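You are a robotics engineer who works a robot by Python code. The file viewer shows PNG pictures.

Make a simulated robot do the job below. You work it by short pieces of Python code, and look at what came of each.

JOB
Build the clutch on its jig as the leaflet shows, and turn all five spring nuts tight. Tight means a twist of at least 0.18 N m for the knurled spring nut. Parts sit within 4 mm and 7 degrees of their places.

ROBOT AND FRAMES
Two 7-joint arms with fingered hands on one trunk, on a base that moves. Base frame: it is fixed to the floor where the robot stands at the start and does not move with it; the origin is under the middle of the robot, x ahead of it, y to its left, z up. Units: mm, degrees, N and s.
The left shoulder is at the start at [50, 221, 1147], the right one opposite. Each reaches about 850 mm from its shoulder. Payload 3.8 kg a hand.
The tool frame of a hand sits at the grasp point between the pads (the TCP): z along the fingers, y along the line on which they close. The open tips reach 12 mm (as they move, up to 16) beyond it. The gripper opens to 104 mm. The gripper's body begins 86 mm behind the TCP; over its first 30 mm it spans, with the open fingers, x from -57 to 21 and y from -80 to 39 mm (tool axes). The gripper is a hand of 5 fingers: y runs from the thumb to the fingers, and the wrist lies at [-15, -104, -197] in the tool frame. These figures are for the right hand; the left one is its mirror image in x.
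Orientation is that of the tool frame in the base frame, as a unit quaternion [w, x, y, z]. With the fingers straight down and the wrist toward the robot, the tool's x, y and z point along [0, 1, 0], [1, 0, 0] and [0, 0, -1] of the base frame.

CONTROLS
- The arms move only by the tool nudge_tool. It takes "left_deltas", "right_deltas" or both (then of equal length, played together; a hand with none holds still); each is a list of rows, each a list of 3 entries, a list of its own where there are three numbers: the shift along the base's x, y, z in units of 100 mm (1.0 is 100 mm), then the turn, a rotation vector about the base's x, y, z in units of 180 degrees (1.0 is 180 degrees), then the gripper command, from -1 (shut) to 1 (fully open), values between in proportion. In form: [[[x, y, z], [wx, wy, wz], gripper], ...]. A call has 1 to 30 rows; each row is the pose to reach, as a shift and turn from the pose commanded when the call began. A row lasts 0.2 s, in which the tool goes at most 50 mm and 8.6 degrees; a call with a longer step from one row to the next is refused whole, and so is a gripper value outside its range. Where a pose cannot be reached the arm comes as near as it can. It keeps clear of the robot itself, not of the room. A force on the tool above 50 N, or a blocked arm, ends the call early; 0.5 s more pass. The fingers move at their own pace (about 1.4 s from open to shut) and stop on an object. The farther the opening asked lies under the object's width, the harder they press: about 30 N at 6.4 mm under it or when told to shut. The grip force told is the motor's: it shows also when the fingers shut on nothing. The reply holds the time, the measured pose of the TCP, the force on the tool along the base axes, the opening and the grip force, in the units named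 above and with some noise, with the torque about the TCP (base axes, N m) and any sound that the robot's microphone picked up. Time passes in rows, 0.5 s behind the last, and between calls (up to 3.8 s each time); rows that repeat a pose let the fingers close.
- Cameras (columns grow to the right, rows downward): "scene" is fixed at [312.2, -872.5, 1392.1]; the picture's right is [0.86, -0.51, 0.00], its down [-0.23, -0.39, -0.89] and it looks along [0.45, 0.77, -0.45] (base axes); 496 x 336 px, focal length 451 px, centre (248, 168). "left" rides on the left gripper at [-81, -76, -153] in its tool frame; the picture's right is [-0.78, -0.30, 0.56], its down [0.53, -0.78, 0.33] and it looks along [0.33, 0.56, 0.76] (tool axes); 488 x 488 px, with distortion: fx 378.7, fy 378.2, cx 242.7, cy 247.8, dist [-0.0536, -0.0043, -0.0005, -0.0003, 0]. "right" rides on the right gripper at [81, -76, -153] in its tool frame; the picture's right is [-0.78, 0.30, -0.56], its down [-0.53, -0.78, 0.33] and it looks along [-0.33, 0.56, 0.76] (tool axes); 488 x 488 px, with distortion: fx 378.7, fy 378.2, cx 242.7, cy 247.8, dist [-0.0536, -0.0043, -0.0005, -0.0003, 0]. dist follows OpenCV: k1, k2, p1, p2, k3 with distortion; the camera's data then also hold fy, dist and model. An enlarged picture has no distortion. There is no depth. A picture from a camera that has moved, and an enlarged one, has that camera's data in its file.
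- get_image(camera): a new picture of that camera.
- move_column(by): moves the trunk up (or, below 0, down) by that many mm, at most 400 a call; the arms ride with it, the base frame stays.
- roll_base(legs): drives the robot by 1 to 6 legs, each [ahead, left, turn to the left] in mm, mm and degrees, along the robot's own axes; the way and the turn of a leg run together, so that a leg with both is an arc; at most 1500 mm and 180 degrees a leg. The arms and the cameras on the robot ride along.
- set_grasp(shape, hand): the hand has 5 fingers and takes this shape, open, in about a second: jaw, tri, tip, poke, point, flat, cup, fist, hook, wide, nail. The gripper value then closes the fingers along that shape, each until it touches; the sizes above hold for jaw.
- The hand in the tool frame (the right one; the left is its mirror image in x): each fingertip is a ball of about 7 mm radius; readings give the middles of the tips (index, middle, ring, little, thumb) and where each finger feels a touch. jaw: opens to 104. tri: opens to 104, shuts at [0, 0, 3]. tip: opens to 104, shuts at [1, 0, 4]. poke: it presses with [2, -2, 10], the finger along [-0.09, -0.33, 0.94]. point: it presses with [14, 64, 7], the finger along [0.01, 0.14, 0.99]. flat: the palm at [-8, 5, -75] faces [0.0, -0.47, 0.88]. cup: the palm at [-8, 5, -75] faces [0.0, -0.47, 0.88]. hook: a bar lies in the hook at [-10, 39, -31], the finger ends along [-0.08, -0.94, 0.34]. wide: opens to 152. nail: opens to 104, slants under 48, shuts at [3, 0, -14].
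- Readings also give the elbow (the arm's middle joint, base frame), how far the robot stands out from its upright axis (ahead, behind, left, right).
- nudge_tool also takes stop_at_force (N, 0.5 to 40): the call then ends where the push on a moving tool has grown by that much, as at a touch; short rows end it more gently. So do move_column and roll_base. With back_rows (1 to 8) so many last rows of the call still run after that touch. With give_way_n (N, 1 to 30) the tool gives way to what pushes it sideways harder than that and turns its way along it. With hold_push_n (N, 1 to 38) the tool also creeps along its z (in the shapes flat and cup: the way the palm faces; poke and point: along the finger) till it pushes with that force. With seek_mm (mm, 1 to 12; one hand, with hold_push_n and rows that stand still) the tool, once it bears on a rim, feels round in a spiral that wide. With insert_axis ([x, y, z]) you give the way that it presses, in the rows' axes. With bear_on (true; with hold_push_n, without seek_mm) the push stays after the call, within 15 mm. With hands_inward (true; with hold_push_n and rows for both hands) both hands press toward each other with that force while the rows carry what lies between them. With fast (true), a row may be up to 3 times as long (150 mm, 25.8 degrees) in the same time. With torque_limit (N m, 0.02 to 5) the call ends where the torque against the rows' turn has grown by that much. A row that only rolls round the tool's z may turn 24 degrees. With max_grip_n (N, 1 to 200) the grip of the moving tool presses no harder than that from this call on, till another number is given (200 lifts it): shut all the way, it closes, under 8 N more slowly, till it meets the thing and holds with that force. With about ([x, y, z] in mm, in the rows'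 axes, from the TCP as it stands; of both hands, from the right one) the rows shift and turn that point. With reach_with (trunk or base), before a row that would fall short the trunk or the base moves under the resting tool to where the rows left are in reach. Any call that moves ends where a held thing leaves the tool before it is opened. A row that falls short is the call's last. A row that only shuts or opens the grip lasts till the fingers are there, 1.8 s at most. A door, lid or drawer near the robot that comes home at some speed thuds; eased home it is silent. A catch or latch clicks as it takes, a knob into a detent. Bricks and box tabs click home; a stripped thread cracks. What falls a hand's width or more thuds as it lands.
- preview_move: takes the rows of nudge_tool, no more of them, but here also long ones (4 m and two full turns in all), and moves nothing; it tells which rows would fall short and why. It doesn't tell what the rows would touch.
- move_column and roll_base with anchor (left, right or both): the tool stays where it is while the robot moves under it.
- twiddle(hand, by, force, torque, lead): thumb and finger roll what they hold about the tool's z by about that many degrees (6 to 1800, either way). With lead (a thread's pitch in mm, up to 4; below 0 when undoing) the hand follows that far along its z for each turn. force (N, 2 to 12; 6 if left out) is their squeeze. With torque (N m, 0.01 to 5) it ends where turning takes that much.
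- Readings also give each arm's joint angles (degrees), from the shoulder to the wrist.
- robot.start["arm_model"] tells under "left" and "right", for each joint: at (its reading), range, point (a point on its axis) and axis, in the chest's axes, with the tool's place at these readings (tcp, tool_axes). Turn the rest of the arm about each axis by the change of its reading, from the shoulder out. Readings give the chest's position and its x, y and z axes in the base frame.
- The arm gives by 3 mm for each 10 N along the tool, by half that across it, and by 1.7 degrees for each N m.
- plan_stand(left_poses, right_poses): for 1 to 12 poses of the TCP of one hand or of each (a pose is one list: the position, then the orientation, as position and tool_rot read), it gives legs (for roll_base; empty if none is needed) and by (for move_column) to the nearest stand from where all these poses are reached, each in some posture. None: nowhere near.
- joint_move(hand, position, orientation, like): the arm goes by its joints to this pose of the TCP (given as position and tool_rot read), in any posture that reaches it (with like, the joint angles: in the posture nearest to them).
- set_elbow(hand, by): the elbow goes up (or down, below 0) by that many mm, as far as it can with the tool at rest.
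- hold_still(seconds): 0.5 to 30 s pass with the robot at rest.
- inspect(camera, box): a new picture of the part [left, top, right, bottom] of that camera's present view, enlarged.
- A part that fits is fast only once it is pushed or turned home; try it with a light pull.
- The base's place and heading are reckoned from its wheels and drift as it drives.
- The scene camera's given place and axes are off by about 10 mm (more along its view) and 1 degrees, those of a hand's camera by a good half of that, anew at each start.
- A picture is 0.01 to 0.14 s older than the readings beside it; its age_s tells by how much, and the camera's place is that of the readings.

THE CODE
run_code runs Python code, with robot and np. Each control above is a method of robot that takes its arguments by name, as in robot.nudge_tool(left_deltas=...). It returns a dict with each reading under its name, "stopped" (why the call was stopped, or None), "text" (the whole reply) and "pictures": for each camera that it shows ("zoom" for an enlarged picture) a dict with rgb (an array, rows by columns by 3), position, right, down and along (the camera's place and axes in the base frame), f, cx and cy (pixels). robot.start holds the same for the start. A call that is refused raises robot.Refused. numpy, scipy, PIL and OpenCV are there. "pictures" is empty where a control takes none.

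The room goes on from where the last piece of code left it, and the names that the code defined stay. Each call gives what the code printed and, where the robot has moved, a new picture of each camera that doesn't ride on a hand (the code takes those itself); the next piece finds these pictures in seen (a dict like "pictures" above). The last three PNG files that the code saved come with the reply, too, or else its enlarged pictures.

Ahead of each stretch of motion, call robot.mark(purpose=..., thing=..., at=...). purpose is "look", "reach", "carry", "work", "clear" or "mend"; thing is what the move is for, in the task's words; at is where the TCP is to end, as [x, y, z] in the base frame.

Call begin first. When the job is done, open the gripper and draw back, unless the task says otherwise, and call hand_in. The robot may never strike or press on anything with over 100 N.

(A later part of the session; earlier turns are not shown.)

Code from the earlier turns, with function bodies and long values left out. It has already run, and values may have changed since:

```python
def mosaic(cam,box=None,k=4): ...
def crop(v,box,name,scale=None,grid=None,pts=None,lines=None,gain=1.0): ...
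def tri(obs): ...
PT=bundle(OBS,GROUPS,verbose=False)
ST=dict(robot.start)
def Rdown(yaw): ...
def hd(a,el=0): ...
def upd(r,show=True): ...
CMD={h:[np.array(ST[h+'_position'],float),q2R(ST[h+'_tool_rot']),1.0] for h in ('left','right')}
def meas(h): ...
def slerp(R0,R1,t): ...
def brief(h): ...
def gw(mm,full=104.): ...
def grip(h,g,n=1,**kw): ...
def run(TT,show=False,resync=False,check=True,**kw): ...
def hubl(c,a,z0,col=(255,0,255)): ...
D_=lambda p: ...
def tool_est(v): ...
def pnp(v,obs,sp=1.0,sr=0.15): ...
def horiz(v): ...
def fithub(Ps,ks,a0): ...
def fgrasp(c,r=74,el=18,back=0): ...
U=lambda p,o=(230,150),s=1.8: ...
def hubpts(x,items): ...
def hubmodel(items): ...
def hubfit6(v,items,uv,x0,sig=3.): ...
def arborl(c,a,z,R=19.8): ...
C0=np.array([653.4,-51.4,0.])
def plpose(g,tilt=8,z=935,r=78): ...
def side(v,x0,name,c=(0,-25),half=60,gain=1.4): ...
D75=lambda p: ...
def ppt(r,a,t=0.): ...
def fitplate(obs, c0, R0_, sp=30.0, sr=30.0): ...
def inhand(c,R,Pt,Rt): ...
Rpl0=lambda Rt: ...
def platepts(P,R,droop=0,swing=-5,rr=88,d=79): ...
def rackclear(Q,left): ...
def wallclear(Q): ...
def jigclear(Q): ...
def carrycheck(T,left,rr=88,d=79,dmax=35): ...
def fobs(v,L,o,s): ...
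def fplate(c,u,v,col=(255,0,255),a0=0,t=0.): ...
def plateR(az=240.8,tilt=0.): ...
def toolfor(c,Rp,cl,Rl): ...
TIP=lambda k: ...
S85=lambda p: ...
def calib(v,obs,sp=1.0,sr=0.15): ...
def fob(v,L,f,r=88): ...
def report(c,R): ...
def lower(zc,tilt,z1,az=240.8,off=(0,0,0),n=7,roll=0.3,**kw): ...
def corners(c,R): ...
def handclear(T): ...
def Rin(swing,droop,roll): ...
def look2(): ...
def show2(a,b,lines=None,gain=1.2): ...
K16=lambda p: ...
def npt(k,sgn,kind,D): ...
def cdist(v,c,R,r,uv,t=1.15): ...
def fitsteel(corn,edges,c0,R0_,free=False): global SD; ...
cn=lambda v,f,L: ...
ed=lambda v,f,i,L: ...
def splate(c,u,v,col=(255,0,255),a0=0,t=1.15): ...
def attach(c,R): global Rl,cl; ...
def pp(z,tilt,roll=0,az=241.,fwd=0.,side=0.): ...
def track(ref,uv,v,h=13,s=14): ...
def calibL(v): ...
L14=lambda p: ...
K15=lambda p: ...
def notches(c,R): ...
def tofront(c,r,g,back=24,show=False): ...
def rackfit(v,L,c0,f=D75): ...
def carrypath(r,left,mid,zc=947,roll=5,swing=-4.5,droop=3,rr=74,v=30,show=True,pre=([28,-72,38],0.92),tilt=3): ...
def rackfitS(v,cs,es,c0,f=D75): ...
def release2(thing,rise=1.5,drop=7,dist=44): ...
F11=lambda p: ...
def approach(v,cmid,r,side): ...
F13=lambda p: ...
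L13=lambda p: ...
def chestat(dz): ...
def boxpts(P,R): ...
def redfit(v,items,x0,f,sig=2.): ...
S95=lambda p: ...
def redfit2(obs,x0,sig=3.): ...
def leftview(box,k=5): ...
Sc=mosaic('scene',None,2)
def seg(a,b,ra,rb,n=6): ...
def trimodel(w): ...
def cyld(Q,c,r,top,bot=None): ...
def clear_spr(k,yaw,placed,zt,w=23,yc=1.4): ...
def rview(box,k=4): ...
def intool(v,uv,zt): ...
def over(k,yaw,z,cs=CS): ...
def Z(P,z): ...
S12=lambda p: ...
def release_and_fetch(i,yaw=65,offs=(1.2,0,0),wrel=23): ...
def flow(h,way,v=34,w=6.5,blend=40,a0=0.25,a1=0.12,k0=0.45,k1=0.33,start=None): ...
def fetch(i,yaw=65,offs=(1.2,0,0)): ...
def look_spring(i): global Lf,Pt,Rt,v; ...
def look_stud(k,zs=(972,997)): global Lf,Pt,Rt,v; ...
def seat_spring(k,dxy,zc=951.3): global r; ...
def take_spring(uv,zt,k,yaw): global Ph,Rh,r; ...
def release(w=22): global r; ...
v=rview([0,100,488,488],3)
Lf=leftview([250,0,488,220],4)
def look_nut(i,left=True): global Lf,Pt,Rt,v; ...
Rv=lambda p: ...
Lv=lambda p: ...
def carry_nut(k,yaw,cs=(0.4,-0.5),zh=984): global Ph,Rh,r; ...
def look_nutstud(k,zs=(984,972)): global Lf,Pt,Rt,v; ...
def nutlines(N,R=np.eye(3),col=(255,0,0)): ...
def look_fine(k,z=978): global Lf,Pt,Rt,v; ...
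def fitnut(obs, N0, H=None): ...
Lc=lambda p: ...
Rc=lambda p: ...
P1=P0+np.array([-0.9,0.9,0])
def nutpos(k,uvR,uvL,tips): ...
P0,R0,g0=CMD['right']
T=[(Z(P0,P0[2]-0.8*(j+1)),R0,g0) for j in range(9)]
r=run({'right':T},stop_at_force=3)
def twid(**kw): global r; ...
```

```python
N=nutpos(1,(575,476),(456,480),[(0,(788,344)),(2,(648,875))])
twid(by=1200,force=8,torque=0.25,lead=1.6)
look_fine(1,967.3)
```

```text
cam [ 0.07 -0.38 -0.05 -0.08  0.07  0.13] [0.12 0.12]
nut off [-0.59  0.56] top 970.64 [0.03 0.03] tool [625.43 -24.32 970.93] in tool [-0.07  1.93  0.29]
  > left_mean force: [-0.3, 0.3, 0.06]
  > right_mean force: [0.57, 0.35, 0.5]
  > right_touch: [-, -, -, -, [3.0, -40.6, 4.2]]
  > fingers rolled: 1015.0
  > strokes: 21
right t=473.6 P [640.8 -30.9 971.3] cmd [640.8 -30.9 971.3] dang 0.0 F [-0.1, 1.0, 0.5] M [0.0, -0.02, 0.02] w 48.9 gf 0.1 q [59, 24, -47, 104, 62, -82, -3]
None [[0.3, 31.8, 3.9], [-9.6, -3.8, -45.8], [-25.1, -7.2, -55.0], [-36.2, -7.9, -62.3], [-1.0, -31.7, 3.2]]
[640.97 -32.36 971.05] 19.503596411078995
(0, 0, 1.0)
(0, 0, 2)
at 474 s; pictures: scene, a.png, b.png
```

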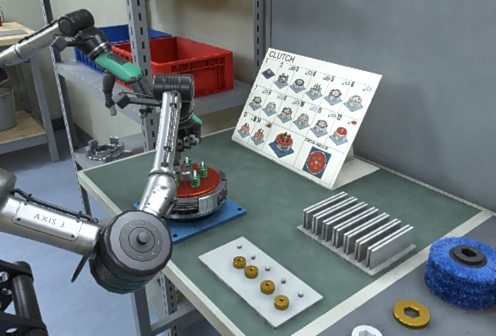

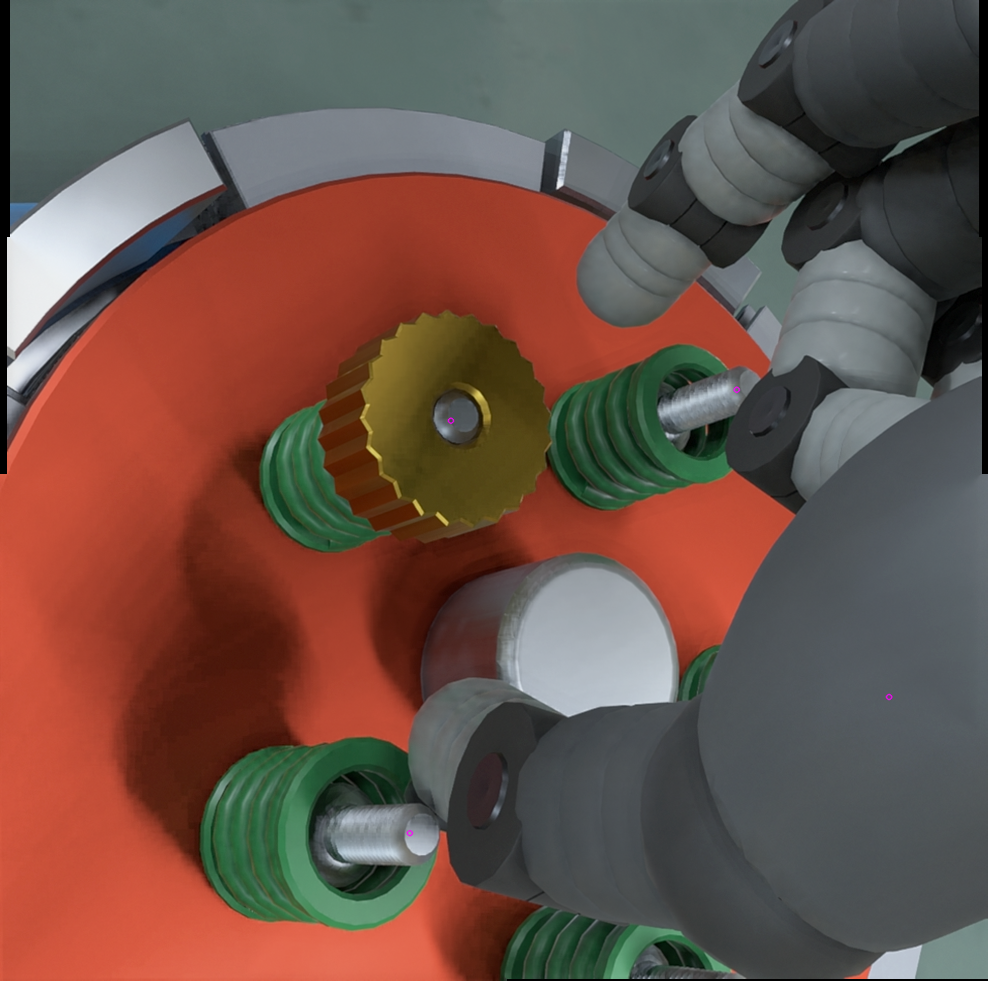

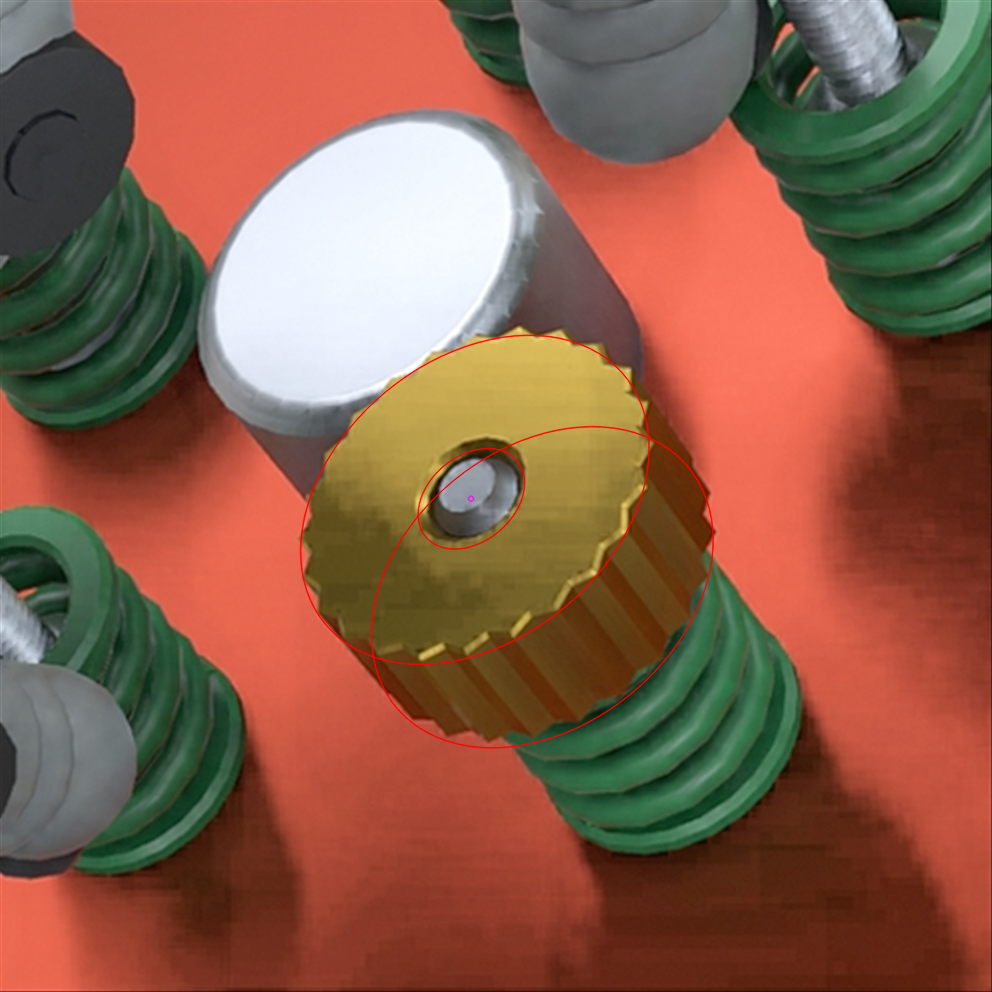

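```python
print(r['text']); print([k for k in r.keys()])
LT2=leftview([255,90,375,200],6)
print(crop(LT2,[0,0,LT2.img.shape[1],LT2.img.shape[0]],'c.png',scale=1.35,gain=1.1,pts=[TIP(j) for j in range(5)]))
```

```text
clock: 473.6
left_position: [590.0, 121.5, 1051.0]
left_tool_rot: [0.001, 0.923, 0.384, 0.002]
left_force: [-0.4, 0.2, 0.6]
left_mean force: [-0.3, 0.3, 0.06]
left_moment: [-0.04, 0.03, -0.01]
left_width: 60.0
left_grasp_force: 0.0
left_shape: wide
left_fingertips: [[-6.1, 37.5, 3.5], [11.4, 36.7, 3.1], [26.3, 37.9, -0.4], [43.3, 39.5, -12.3], [0.4, -38.1, 3.0]]
left_joint angles: [64.0, 67.6, -40.6, 126.6, 85.6, -75.3, 8.6]
left_elbow: [319.2, 431.4, 1125.1]
right_position: [640.8, -30.9, 971.3]
right_tool_rot: [-0.008, 0.237, 0.972, -0.001]
right_force: [-0.1, 1.0, 0.5]
right_mean force: [0.57, 0.35, 0.5]
right_moment: [0.0, -0.02, 0.02]
right_width: 48.9
right_grasp_force: 0.1
right_shape: tip
right_fingertips: [[0.3, 31.8, 3.9], [-9.6, -3.8, -45.8], [-25.1, -7.2, -55.0], [-36.2, -7.9, -62.3], [-1.0, -31.7, 3.2]]
right_touch: [-, -, -, -, [3.0, -40.6, 4.2]]
right_joint angles: [59.3, 23.9, -47.1, 103.6, 62.1, -82.4, -3.0]
right_elbow: [433.6, -369.2, 1020.5]
trunk travel left (down, up): [-251.0, 206.0]
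robot x, y, heading: [158.4, -51.8, 0.4]
stands out: [549.0, 352.0, 560.0, 393.0]
chest position: [162.7, -50.2, 1178.0]
chest axes: [[0.9936, 0.0028, -0.1126], [-0.0029, 1.0, -0.0002], [0.1126, 0.0005, 0.9936]]
fingers rolled: 1015.0
strokes: 21
['stopped', 'text', 'clock', 'left_position', 'left_tool_rot', 'left_force', 'left_mean force', 'left_moment', 'left_width', 'left_grasp_force', 'left_shape', 'left_fingertips', 'left_joint angles', 'left_elbow', 'right_position', 'right_tool_rot', 'right_force', 'right_mean force', 'right_moment', 'right_width', 'right_grasp_force', 'right_shape', 'right_fingertips', 'right_touch', 'right_joint angles', 'right_elbow', 'trunk travel left (down, up)', 'robot x, y, heading', 'stands out', 'chest position', 'chest axes', 'fingers rolled', 'strokes', 'pictures']
(0, 0, 1.35)
at 474 s; pictures: c.png
```

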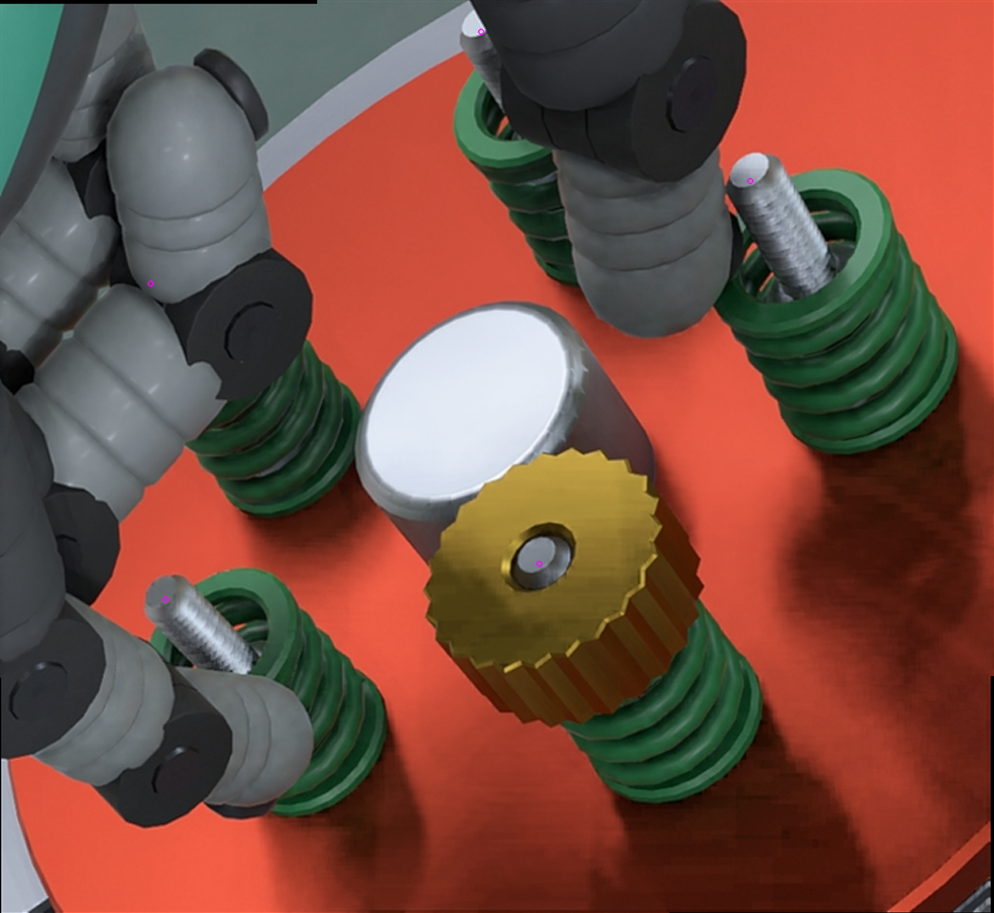

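```python
c=v.proj(TIP(1)); print(c)
vz=rview([180,262,262,344],6)
print(crop(vz,[0,0,vz.img.shape[1],vz.img.shape[0]],'a.png',scale=2,gain=1.3))
print(crop(Lf,[140,140,420,440],'b.png',scale=3.3,gain=1.3))
c=Sc.proj(Z(C0,950))/2
Sf=mosaic('scene',[int(c[0]-42),int(c[1]-30),int(c[0]+40),int(c[1]+26)],6)
print(crop(Sf,[0,0,Sf.img.shape[1],Sf.img.shape[0]],'c.png',scale=2,gain=1.3))
```

```text
[450.42 420.18]
(0, 0, 2)
(140, 140, 3.3)
(0, 0, 2)
at 474 s; pictures: a.png, b.png, c.png
```

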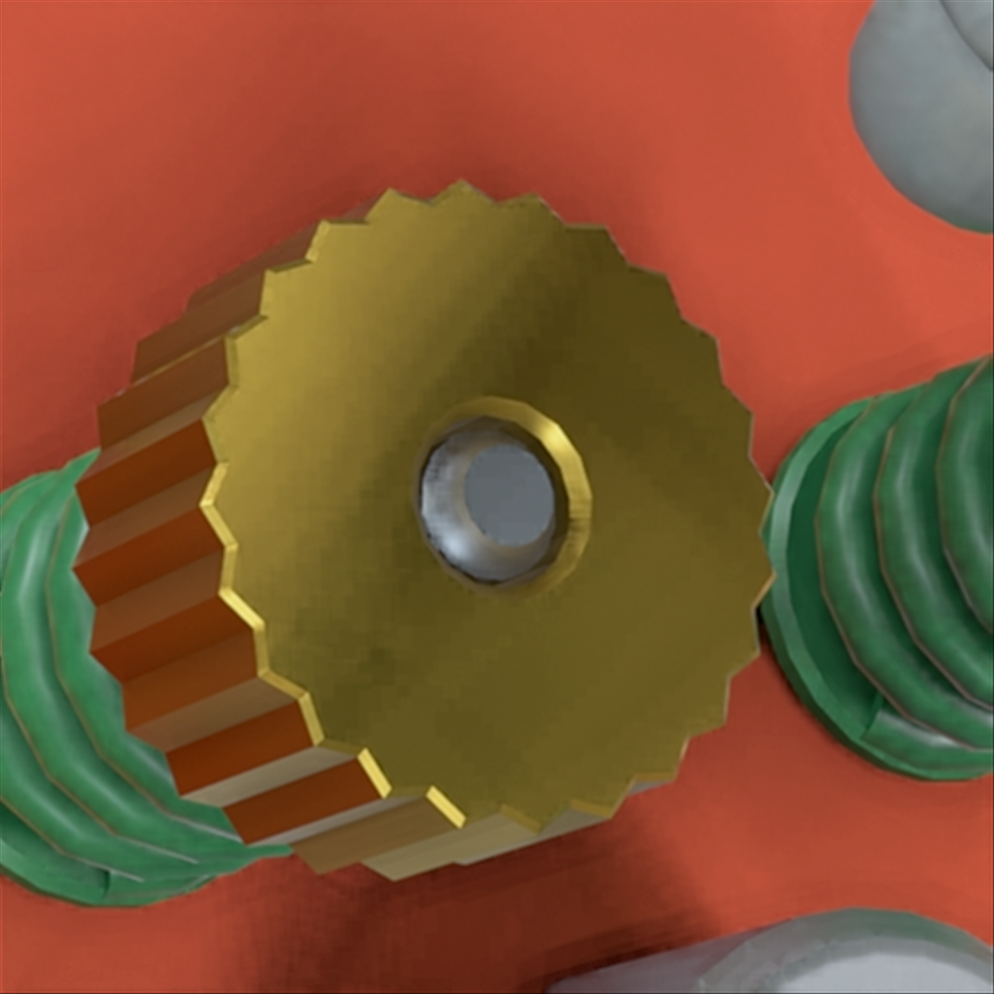

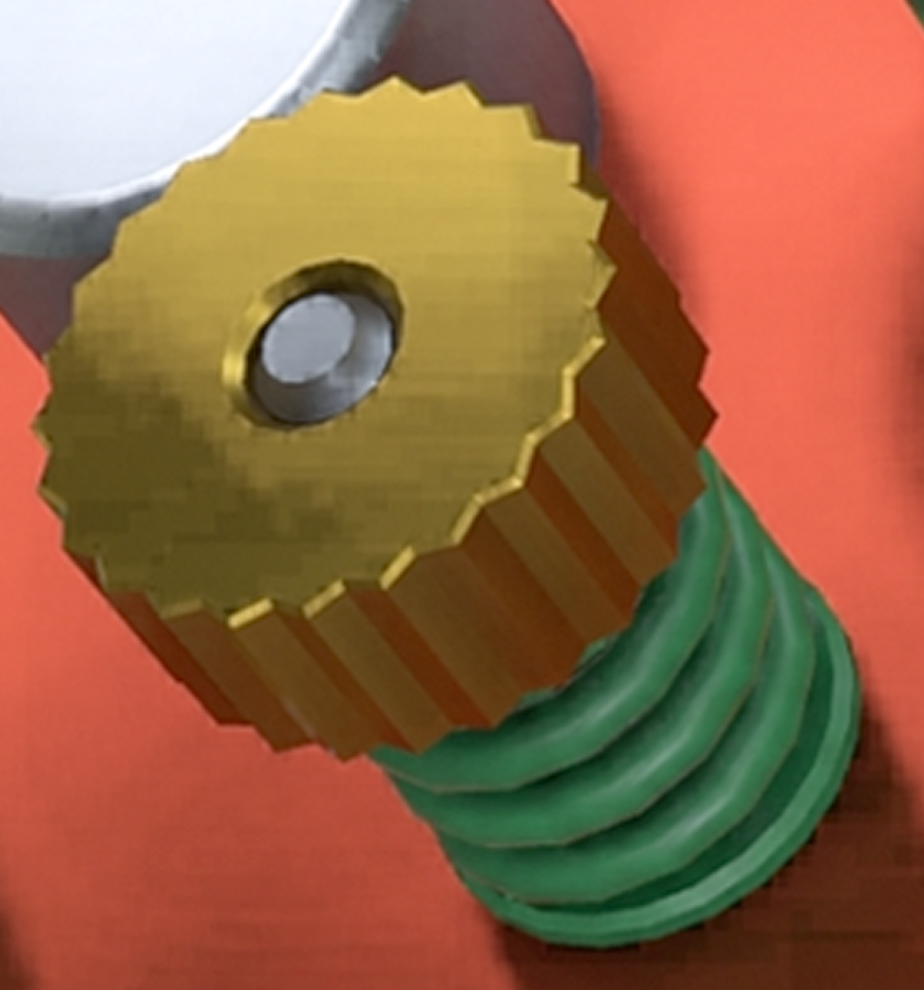

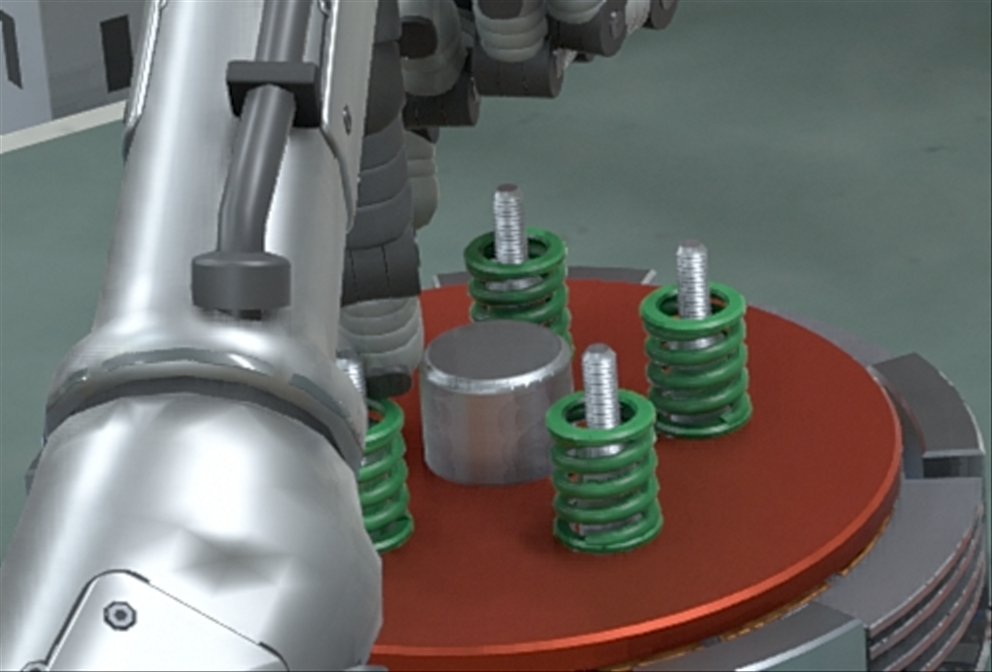

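```python
Pg=Z(TIP(1)+[0,-0.5,0],965.3); R1=Rdown(54)
robot.mark(purpose='mend',thing='spring nut',at=[float(x) for x in Pg])
P0,R0,g0=CMD['right']
T=[(P0+hd(62)*1.0,R0,gw(42))]+flow('right',[(Z(Pg,969),slerp(R0,R1,0.9),gw(35)),(Pg,R1,gw(33))],v=7,w=3,blend=3,start=(P0+hd(62)*1.0,R0,gw(38)),a0=0.4,a1=0.3)
print(len(T))
r=run({'right':T+[T[-1]]},max_grip_n=15); print(ST['right_fingertips'],r.get('right_touch'))
Rh=R1
look_fine(1,967.0)
```

```text
7
right t=475.4 P [627.5 -24.  964.2] cmd [627.48 -24.11 965.3 ] dang 0.3 F [-0.9, -0.4, -0.9] M [0.0, -0.02, 0.05] w 34.8 gf 0.0 q [57, 24, -49, 109, 54, -83, 9]
[[0.0, 23.5, 4.4], [-8.1, -3.5, -46.8], [-25.1, -7.2, -55.0], [-36.2, -7.9, -62.3], [0.8, -25.1, 3.1]] None
[627.93 -24.75 963.99] 0.27385278604599456
(0, 0, 1.0)
(0, 0, 2)
at 475 s; pictures: scene, a.png, b.png
```

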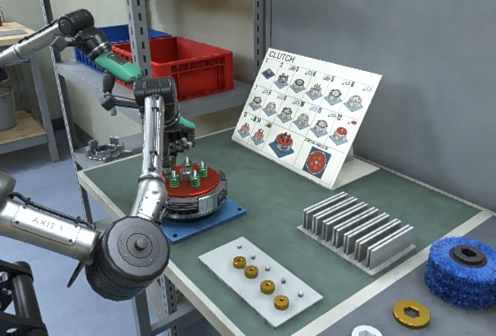

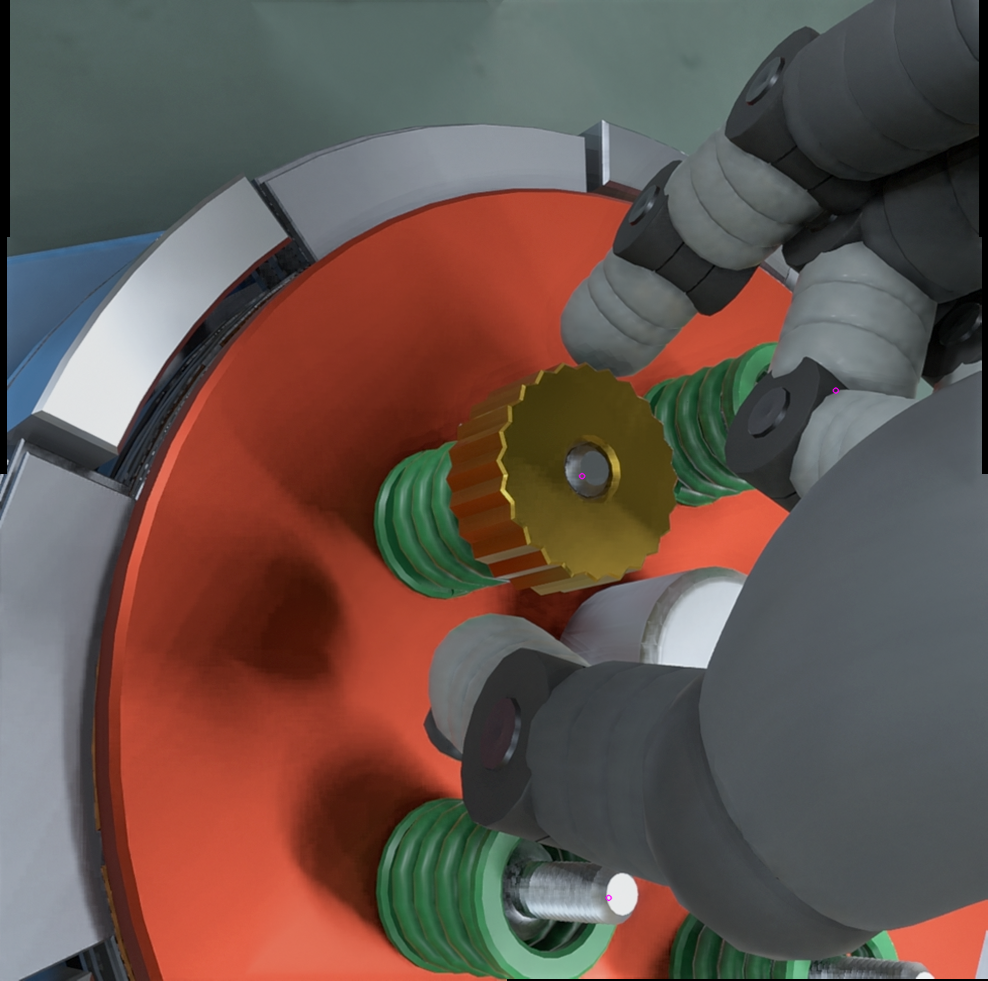

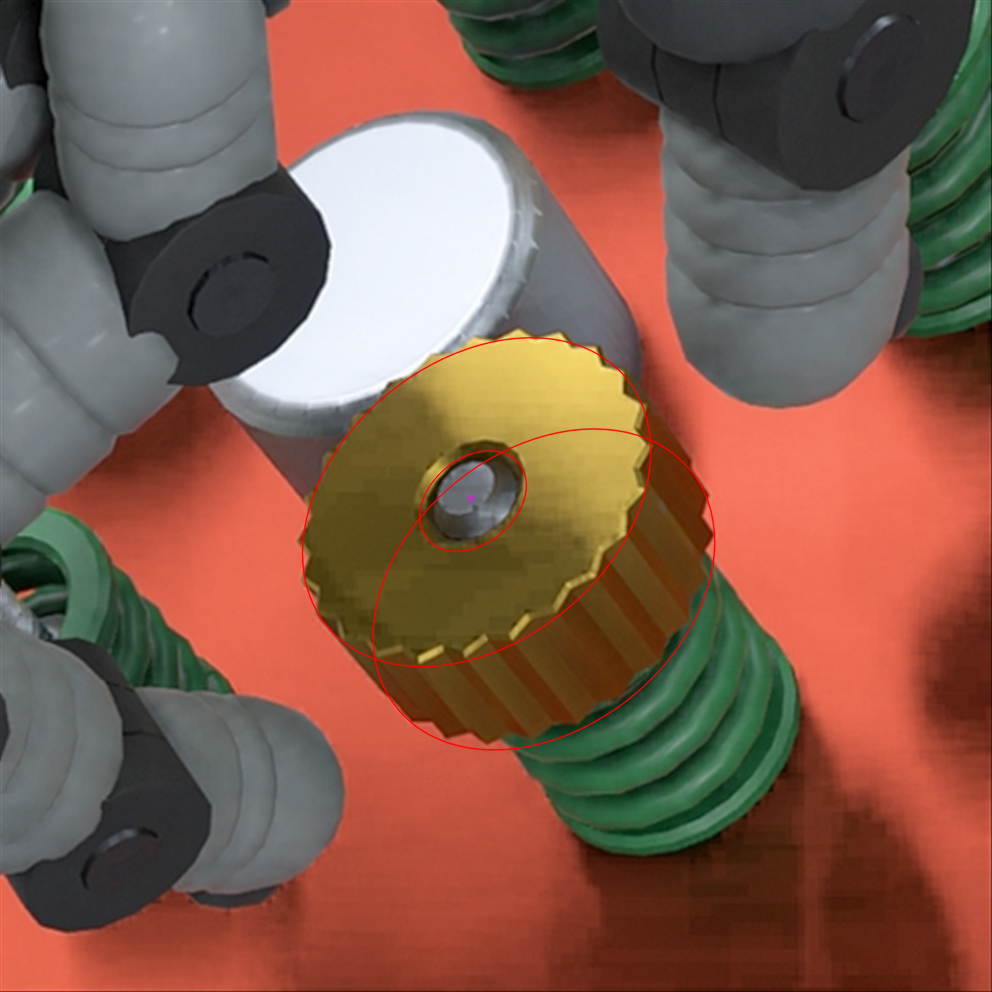

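```python
print(intool(v,(594,469),-3.2), intool(v,(575,482),1.15))
robot.mark(purpose='work',thing='spring nut',at=[float(x) for x in CMD['right'][0]])
r=grip('right',-1,3,max_grip_n=16); print(ST['right_fingertips'],r.get('right_touch'))
t=r.get('right_touch'); assert t and t[0] and t[4] and ST['right_grasp_force']>10
look_fine(1,967.0); Lpre=Lf
```

```text
[-0.31  2.27 -3.2 ] [-0.82  1.71  1.15]
  > right_mean force: [1.19, 0.1, 0.17]
  > right_touch: [[2.7, 12.3, 4.7], -, -, -, [2.4, -12.5, 3.6]]
right t=476.9 P [629.8 -25.9 964.9] cmd [627.48 -24.11 965.3 ] dang 0.3 F [2.3, -0.7, -0.9] M [0.01, -0.02, -0.05] w 19.2 gf 16.1 q [57, 24, -49, 109, 54, -83, 9]
[[1.6, 15.1, 4.6], [-7.8, -4.4, -53.4], [-25.6, -7.3, -60.2], [-35.1, -8.2, -66.6], [0.0, -17.6, 2.8]] [[2.7, 12.3, 4.7], None, None, None, [2.4, -12.5, 3.6]]
[629.28 -25.38 964.08] 0.3869848268229562
(0, 0, 1.0)
(0, 0, 2)
at 477 s; pictures: scene, a.png, b.png
```

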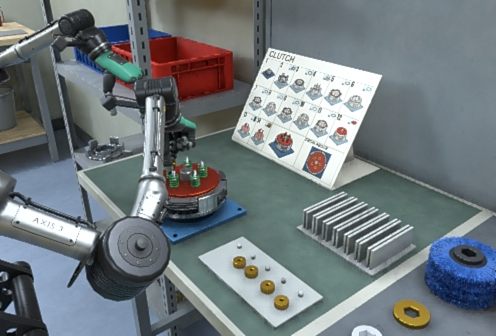

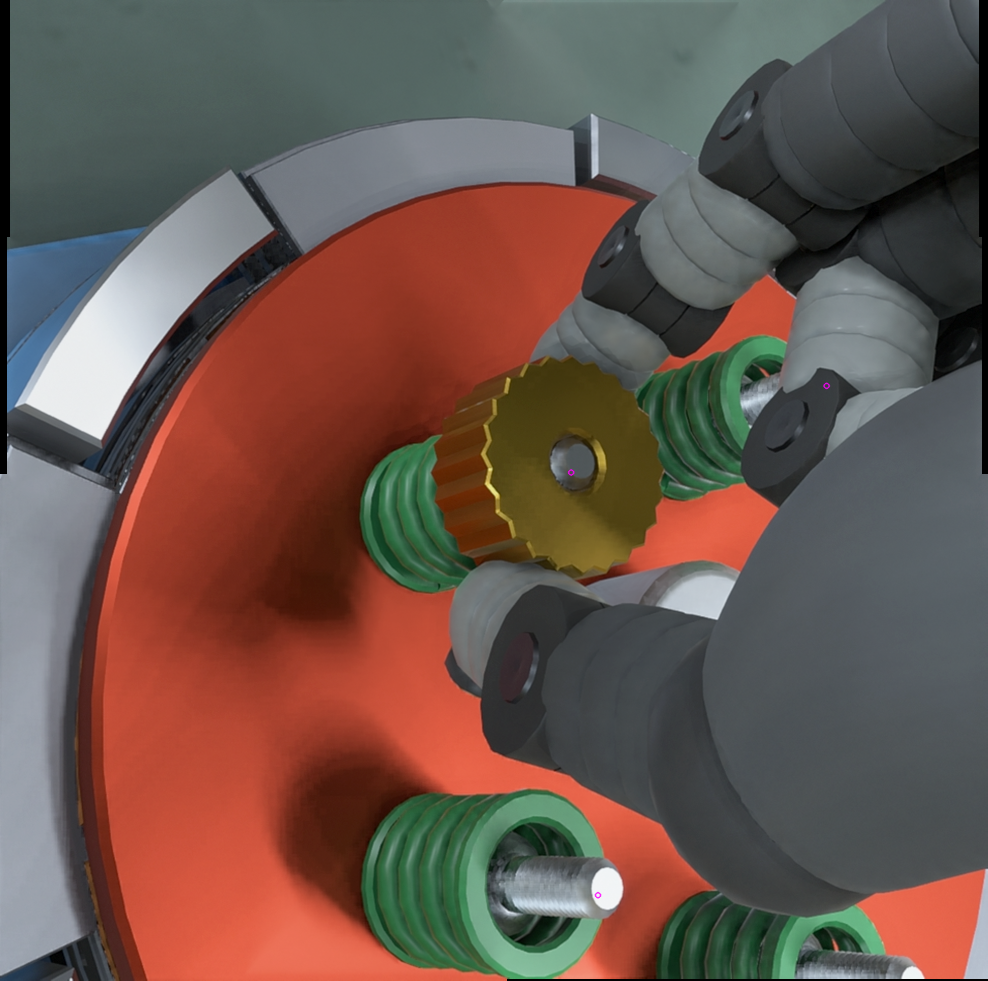

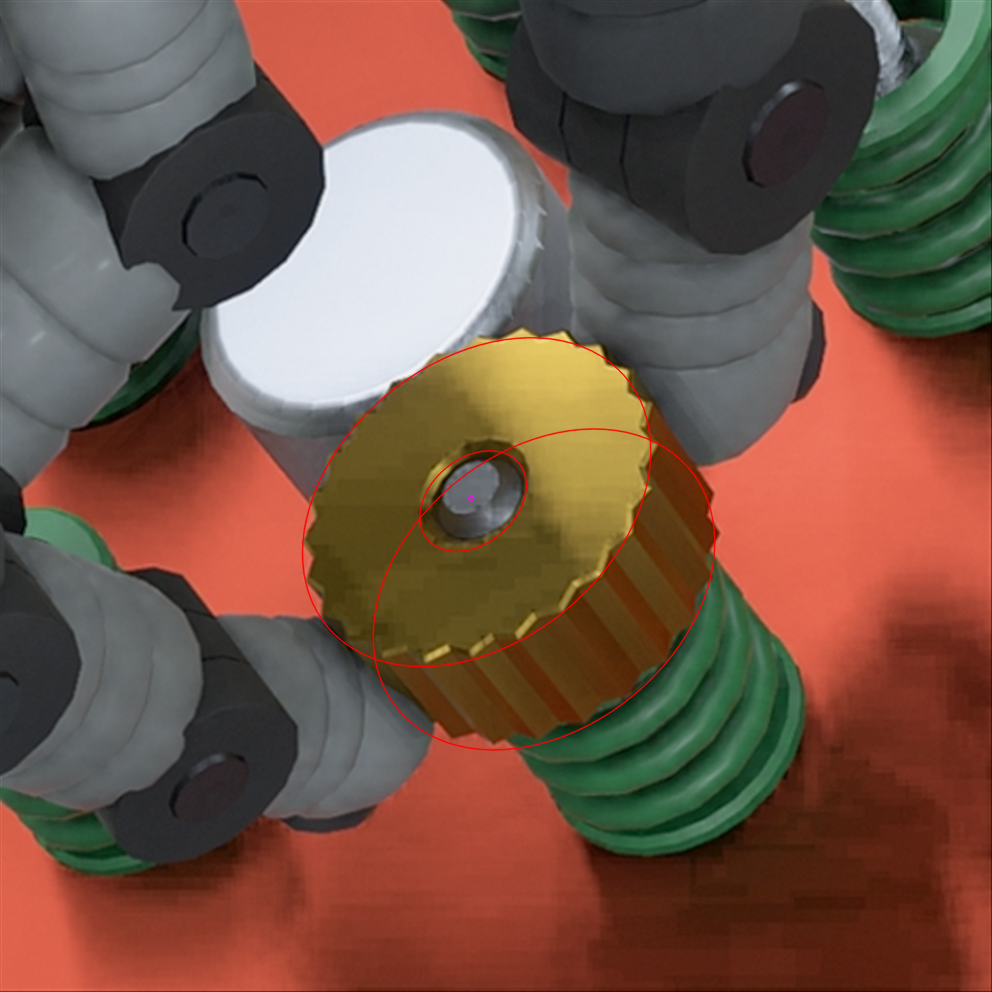

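```python
P0,R0,g0=CMD['right']; yaw0=54
T=[(P0+R0[:,0]*min(1.0,0.35*(j+1)),Rdown(yaw0-2*(j+1)),-1) for j in range(15)]
r=run({'right':T},torque_limit=0.23,max_grip_n=16); print(ST['right_fingertips'],r.get('right_touch'))
def yawof(R): return np.degrees(np.arctan2(R[1,1],R[0,1]))
print('yaw',yawof(meas('right')[1]))
look_fine(1,967.0)
```

```text
right t=481.0 P [636.8 -30.  965.7] cmd [626.67 -23.52 965.3 ] dang 0.8 F [22.5, -9.8, 3.8] M [-0.27, -0.47, -0.22] w 2.6 gf 15.8 q [57, 20, -52, 114, 33, -94, 40]
[[2.2, 1.7, 1.7], [-7.9, -1.4, -59.4], [-24.9, -4.5, -65.0], [-37.2, -4.9, -71.0], [-5.1, 6.9, -4.1]] None
yaw 23.255805850559042
[635.78 -30.45 964.13] 30.812040101100482
(0, 0, 1.0)
(0, 0, 2)
at 481 s; pictures: scene, a.png, b.png
```

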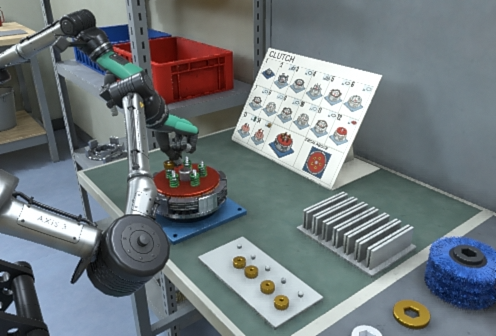

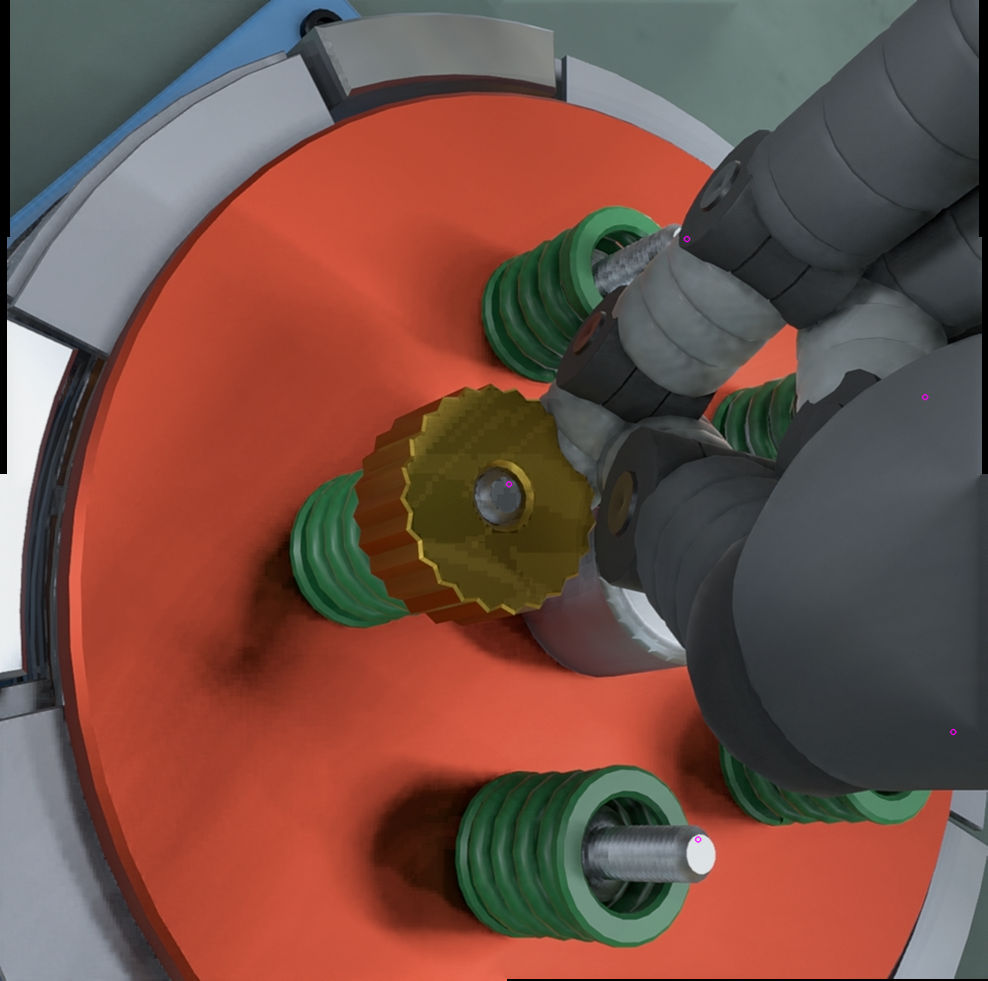

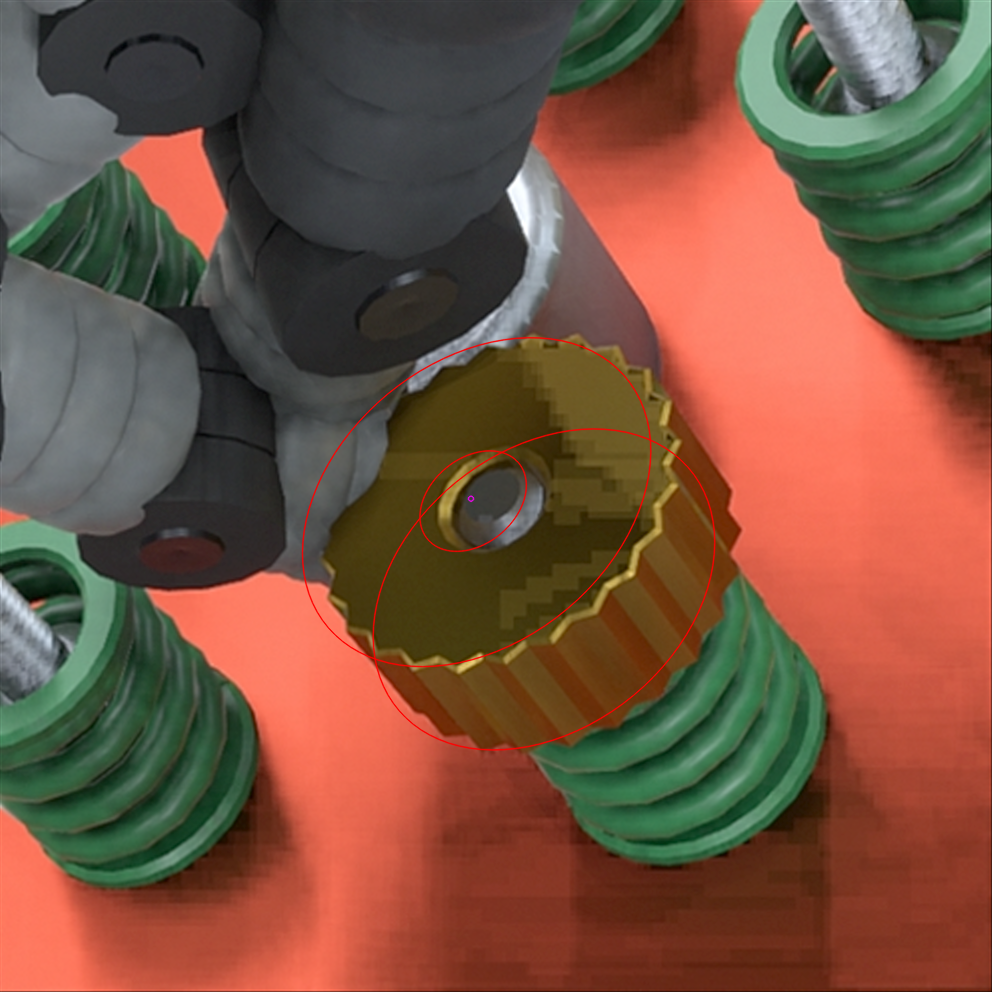

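```python
P0,R0,g0=CMD['right']; Pm,Rm=meas('right')
Pe=np.array([643.5,-34.5,967.5])
robot.mark(purpose='mend',thing='spring nut',at=[643.5,-34.5,985.])
T=[(P0+(Pe-P0)*t,R0,g) for t,g in((0.35,-1),(0.7,-1),(0.92,gw(6)),(1,gw(8)))]+[(Z(Pe,z),R0,gw(10)) for z in(972,979,985)]
r=run({'right':T},max_grip_n=8); print(ST['right_fingertips'],r.get('right_touch'))
LT2=leftview([255,90,375,200],6)
print(crop(LT2,[0,0,LT2.img.shape[1],LT2.img.shape[0]],'c.png',scale=1.35,gain=1.1,pts=[TIP(j) for j in range(5)]))
v=rview([60,160,350,450],4)
print(crop(v,[0,0,v.img.shape[1],v.img.shape[0]],'a.png',scale=0.85,gain=1.2,pts=[TIP(j) for j in range(5)]))
```

```text
right t=482.9 P [644.3 -35.7 985.4] cmd [643.5 -34.5 985. ] dang 0.2 F [1.0, 0.7, 0.1] M [-0.03, -0.01, -0.02] w 9.8 gf 0.1 q [59, 20, -50, 112, 36, -95, 38]
[[1.1, 12.8, 4.0], [-9.3, -3.8, -47.6], [-25.7, -7.0, -55.2], [-37.4, -8.4, -62.1], [1.2, -14.1, 3.6]] None
(0, 0, 1.35)
(0, 0, 0.85)
at 483 s; pictures: scene, c.png, a.png
```

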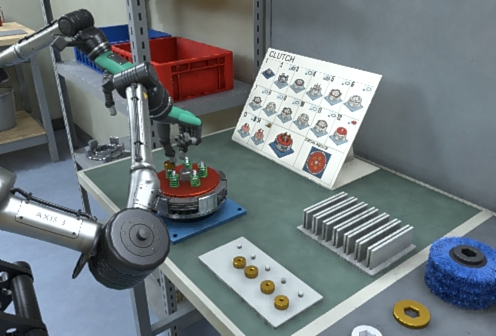

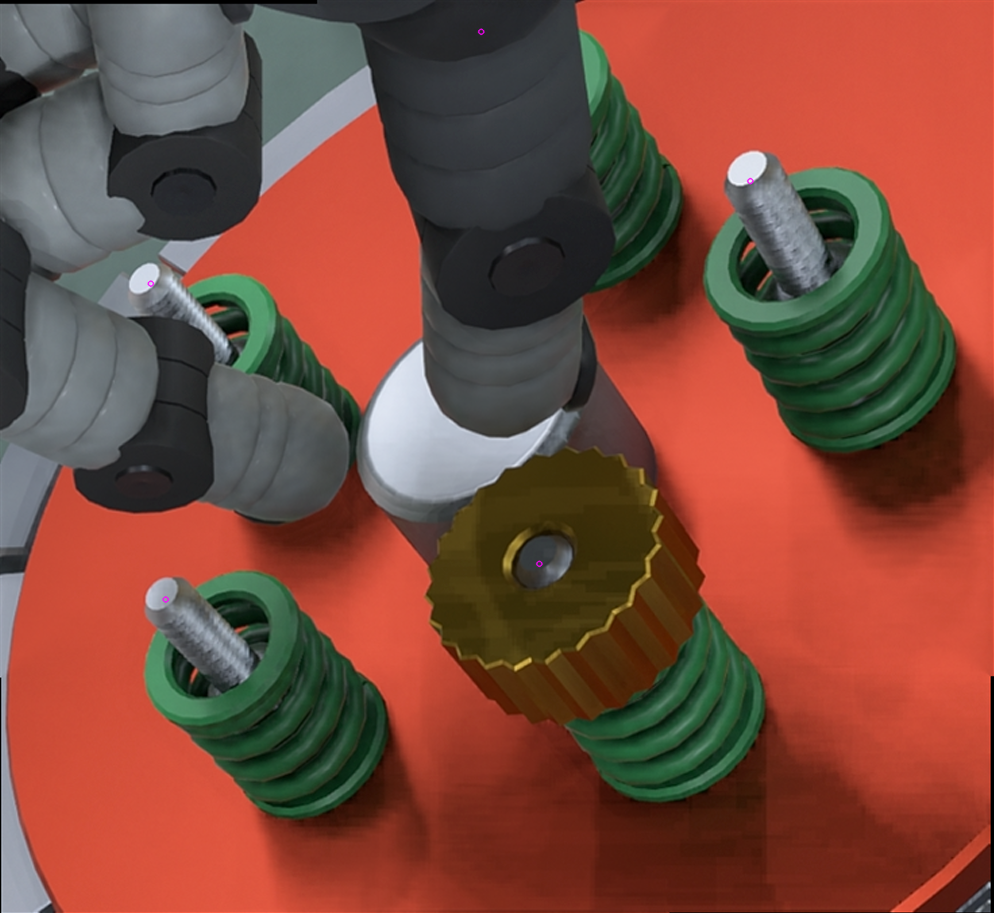

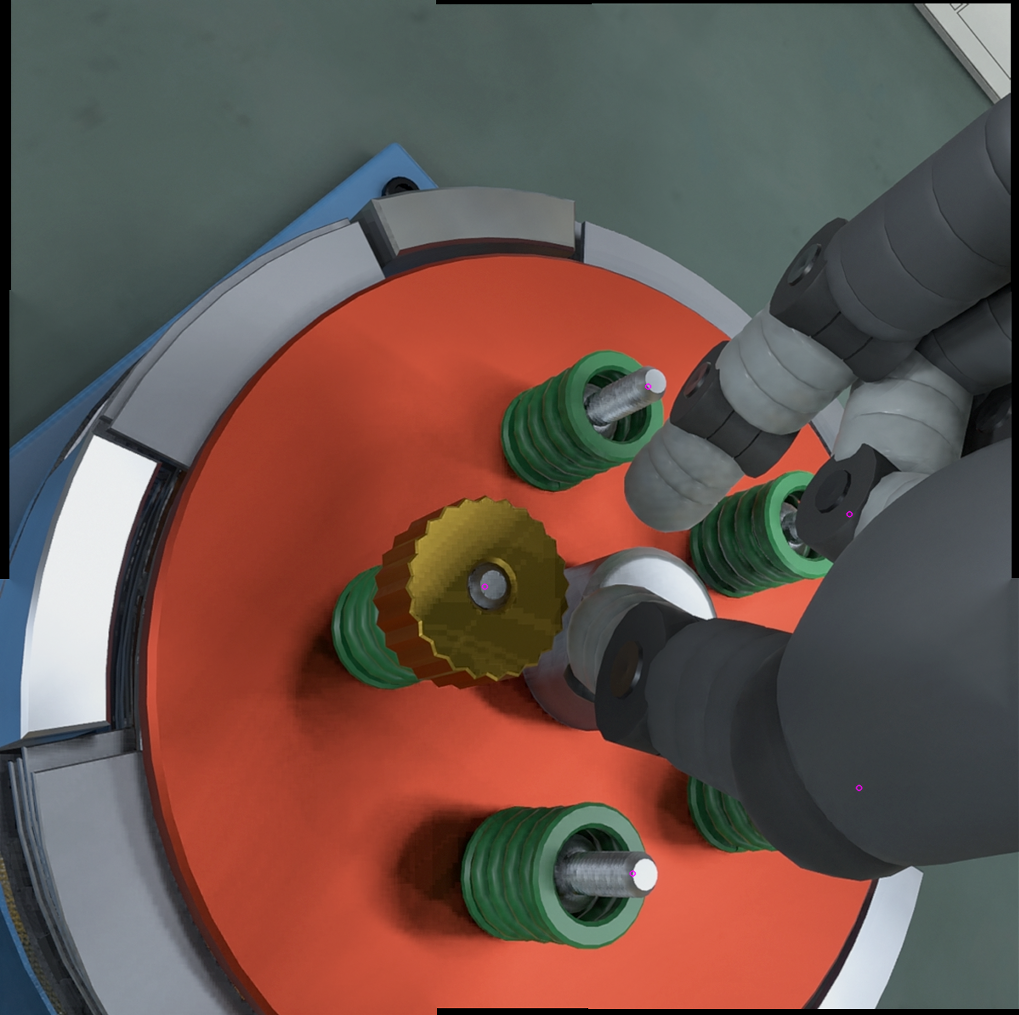

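```python
TIP0=[TIP(j).copy() for j in range(5)]
for j,p in[(0,(163,595)),(1,(540,557)),(2,(747,168)),(4,(145,277))]: print(j,LT2.onz(np.array(p)/1.35,967.3)-TIP(j))
def fetch_nut(i,yaw=45,offs=(0.3,0.8,0),zg=870.3):
    global Pg,r
    P0,R0,g0=CMD['right']; R=Rdown(yaw)
    Pg=Z(PT['n%d'%i],zg)+0.5*hd(yaw)
    robot.mark(purpose='reach',thing='spring nut',at=[float(x) for x in Pg])
    Pc=Pg+offs; mid=Pc+(P0-Pc)*0.22
    T=flow('right',[(Z(P0,1004),None,None),(Z(mid,998),slerp(R0,R,0.85),gw(36)),(Z(Pc,920),R,None),(Pc,R,None)],v=36,w=6.5,blend=[min(16,(1004-P0[2])/2),50,22],a1=0.09)
    print([(int(np.hypot(*(p[:2]-C0[:2]))),int(np.hypot(*(p[:2]-Pc[:2]))),int(p[2])) for p,_,_ in T])
    r=run({'right':T},max_grip_n=8); print(ST['right_fingertips'],r.get('right_touch'))
fetch_nut(1)
zt=look_nut(1)
```

```text
0 [ 0.49 -0.48  0.  ]
1 [ 0.13 -0.72  0.  ]
2 [ 0.81 -1.53  0.  ]
4 [ 1.12 -0.86  0.  ]
[(19, 253, 996), (10, 240, 1003), (24, 213, 1002), (58, 178, 1001), (93, 143, 1000), (128, 108, 999), (163, 73, 994), (193, 43, 976), (215, 21, 949), (230, 6, 928), (235, 1, 910), (236, 0, 896), (236, 0, 886), (236, 0, 879), (236, 0, 874), (236, 0, 870)]
  > right_touch: [[2.0, 26.0, 12.0], -, -, -, -]
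right t=486.6 P [ 649.8 -288.2  870.6] cmd [ 650.05 -288.35  870.3 ] dang 0.6 F [0.4, 0.0, -0.2] M [0.01, -0.03, -0.01] w 34.2 gf 0.0 q [27, 56, -23, 109, 70, -66, -17]
[[-0.1, 23.5, 4.0], [-9.3, -3.8, -47.6], [-25.7, -7.0, -55.2], [-37.4, -8.4, -62.1], [0.2, -25.2, 2.7]] [[2.0, 26.0, 12.0], None, None, None, None]
[ 649.63 -288.95  869.8 ] [ 649.75 -289.15  870.3 ] 0.5882722279870664
zt 1.1338098679525501
(0, 0, 1.6)
(0, 0, 1.8)
at 487 s; pictures: scene, a.png, b.png
```

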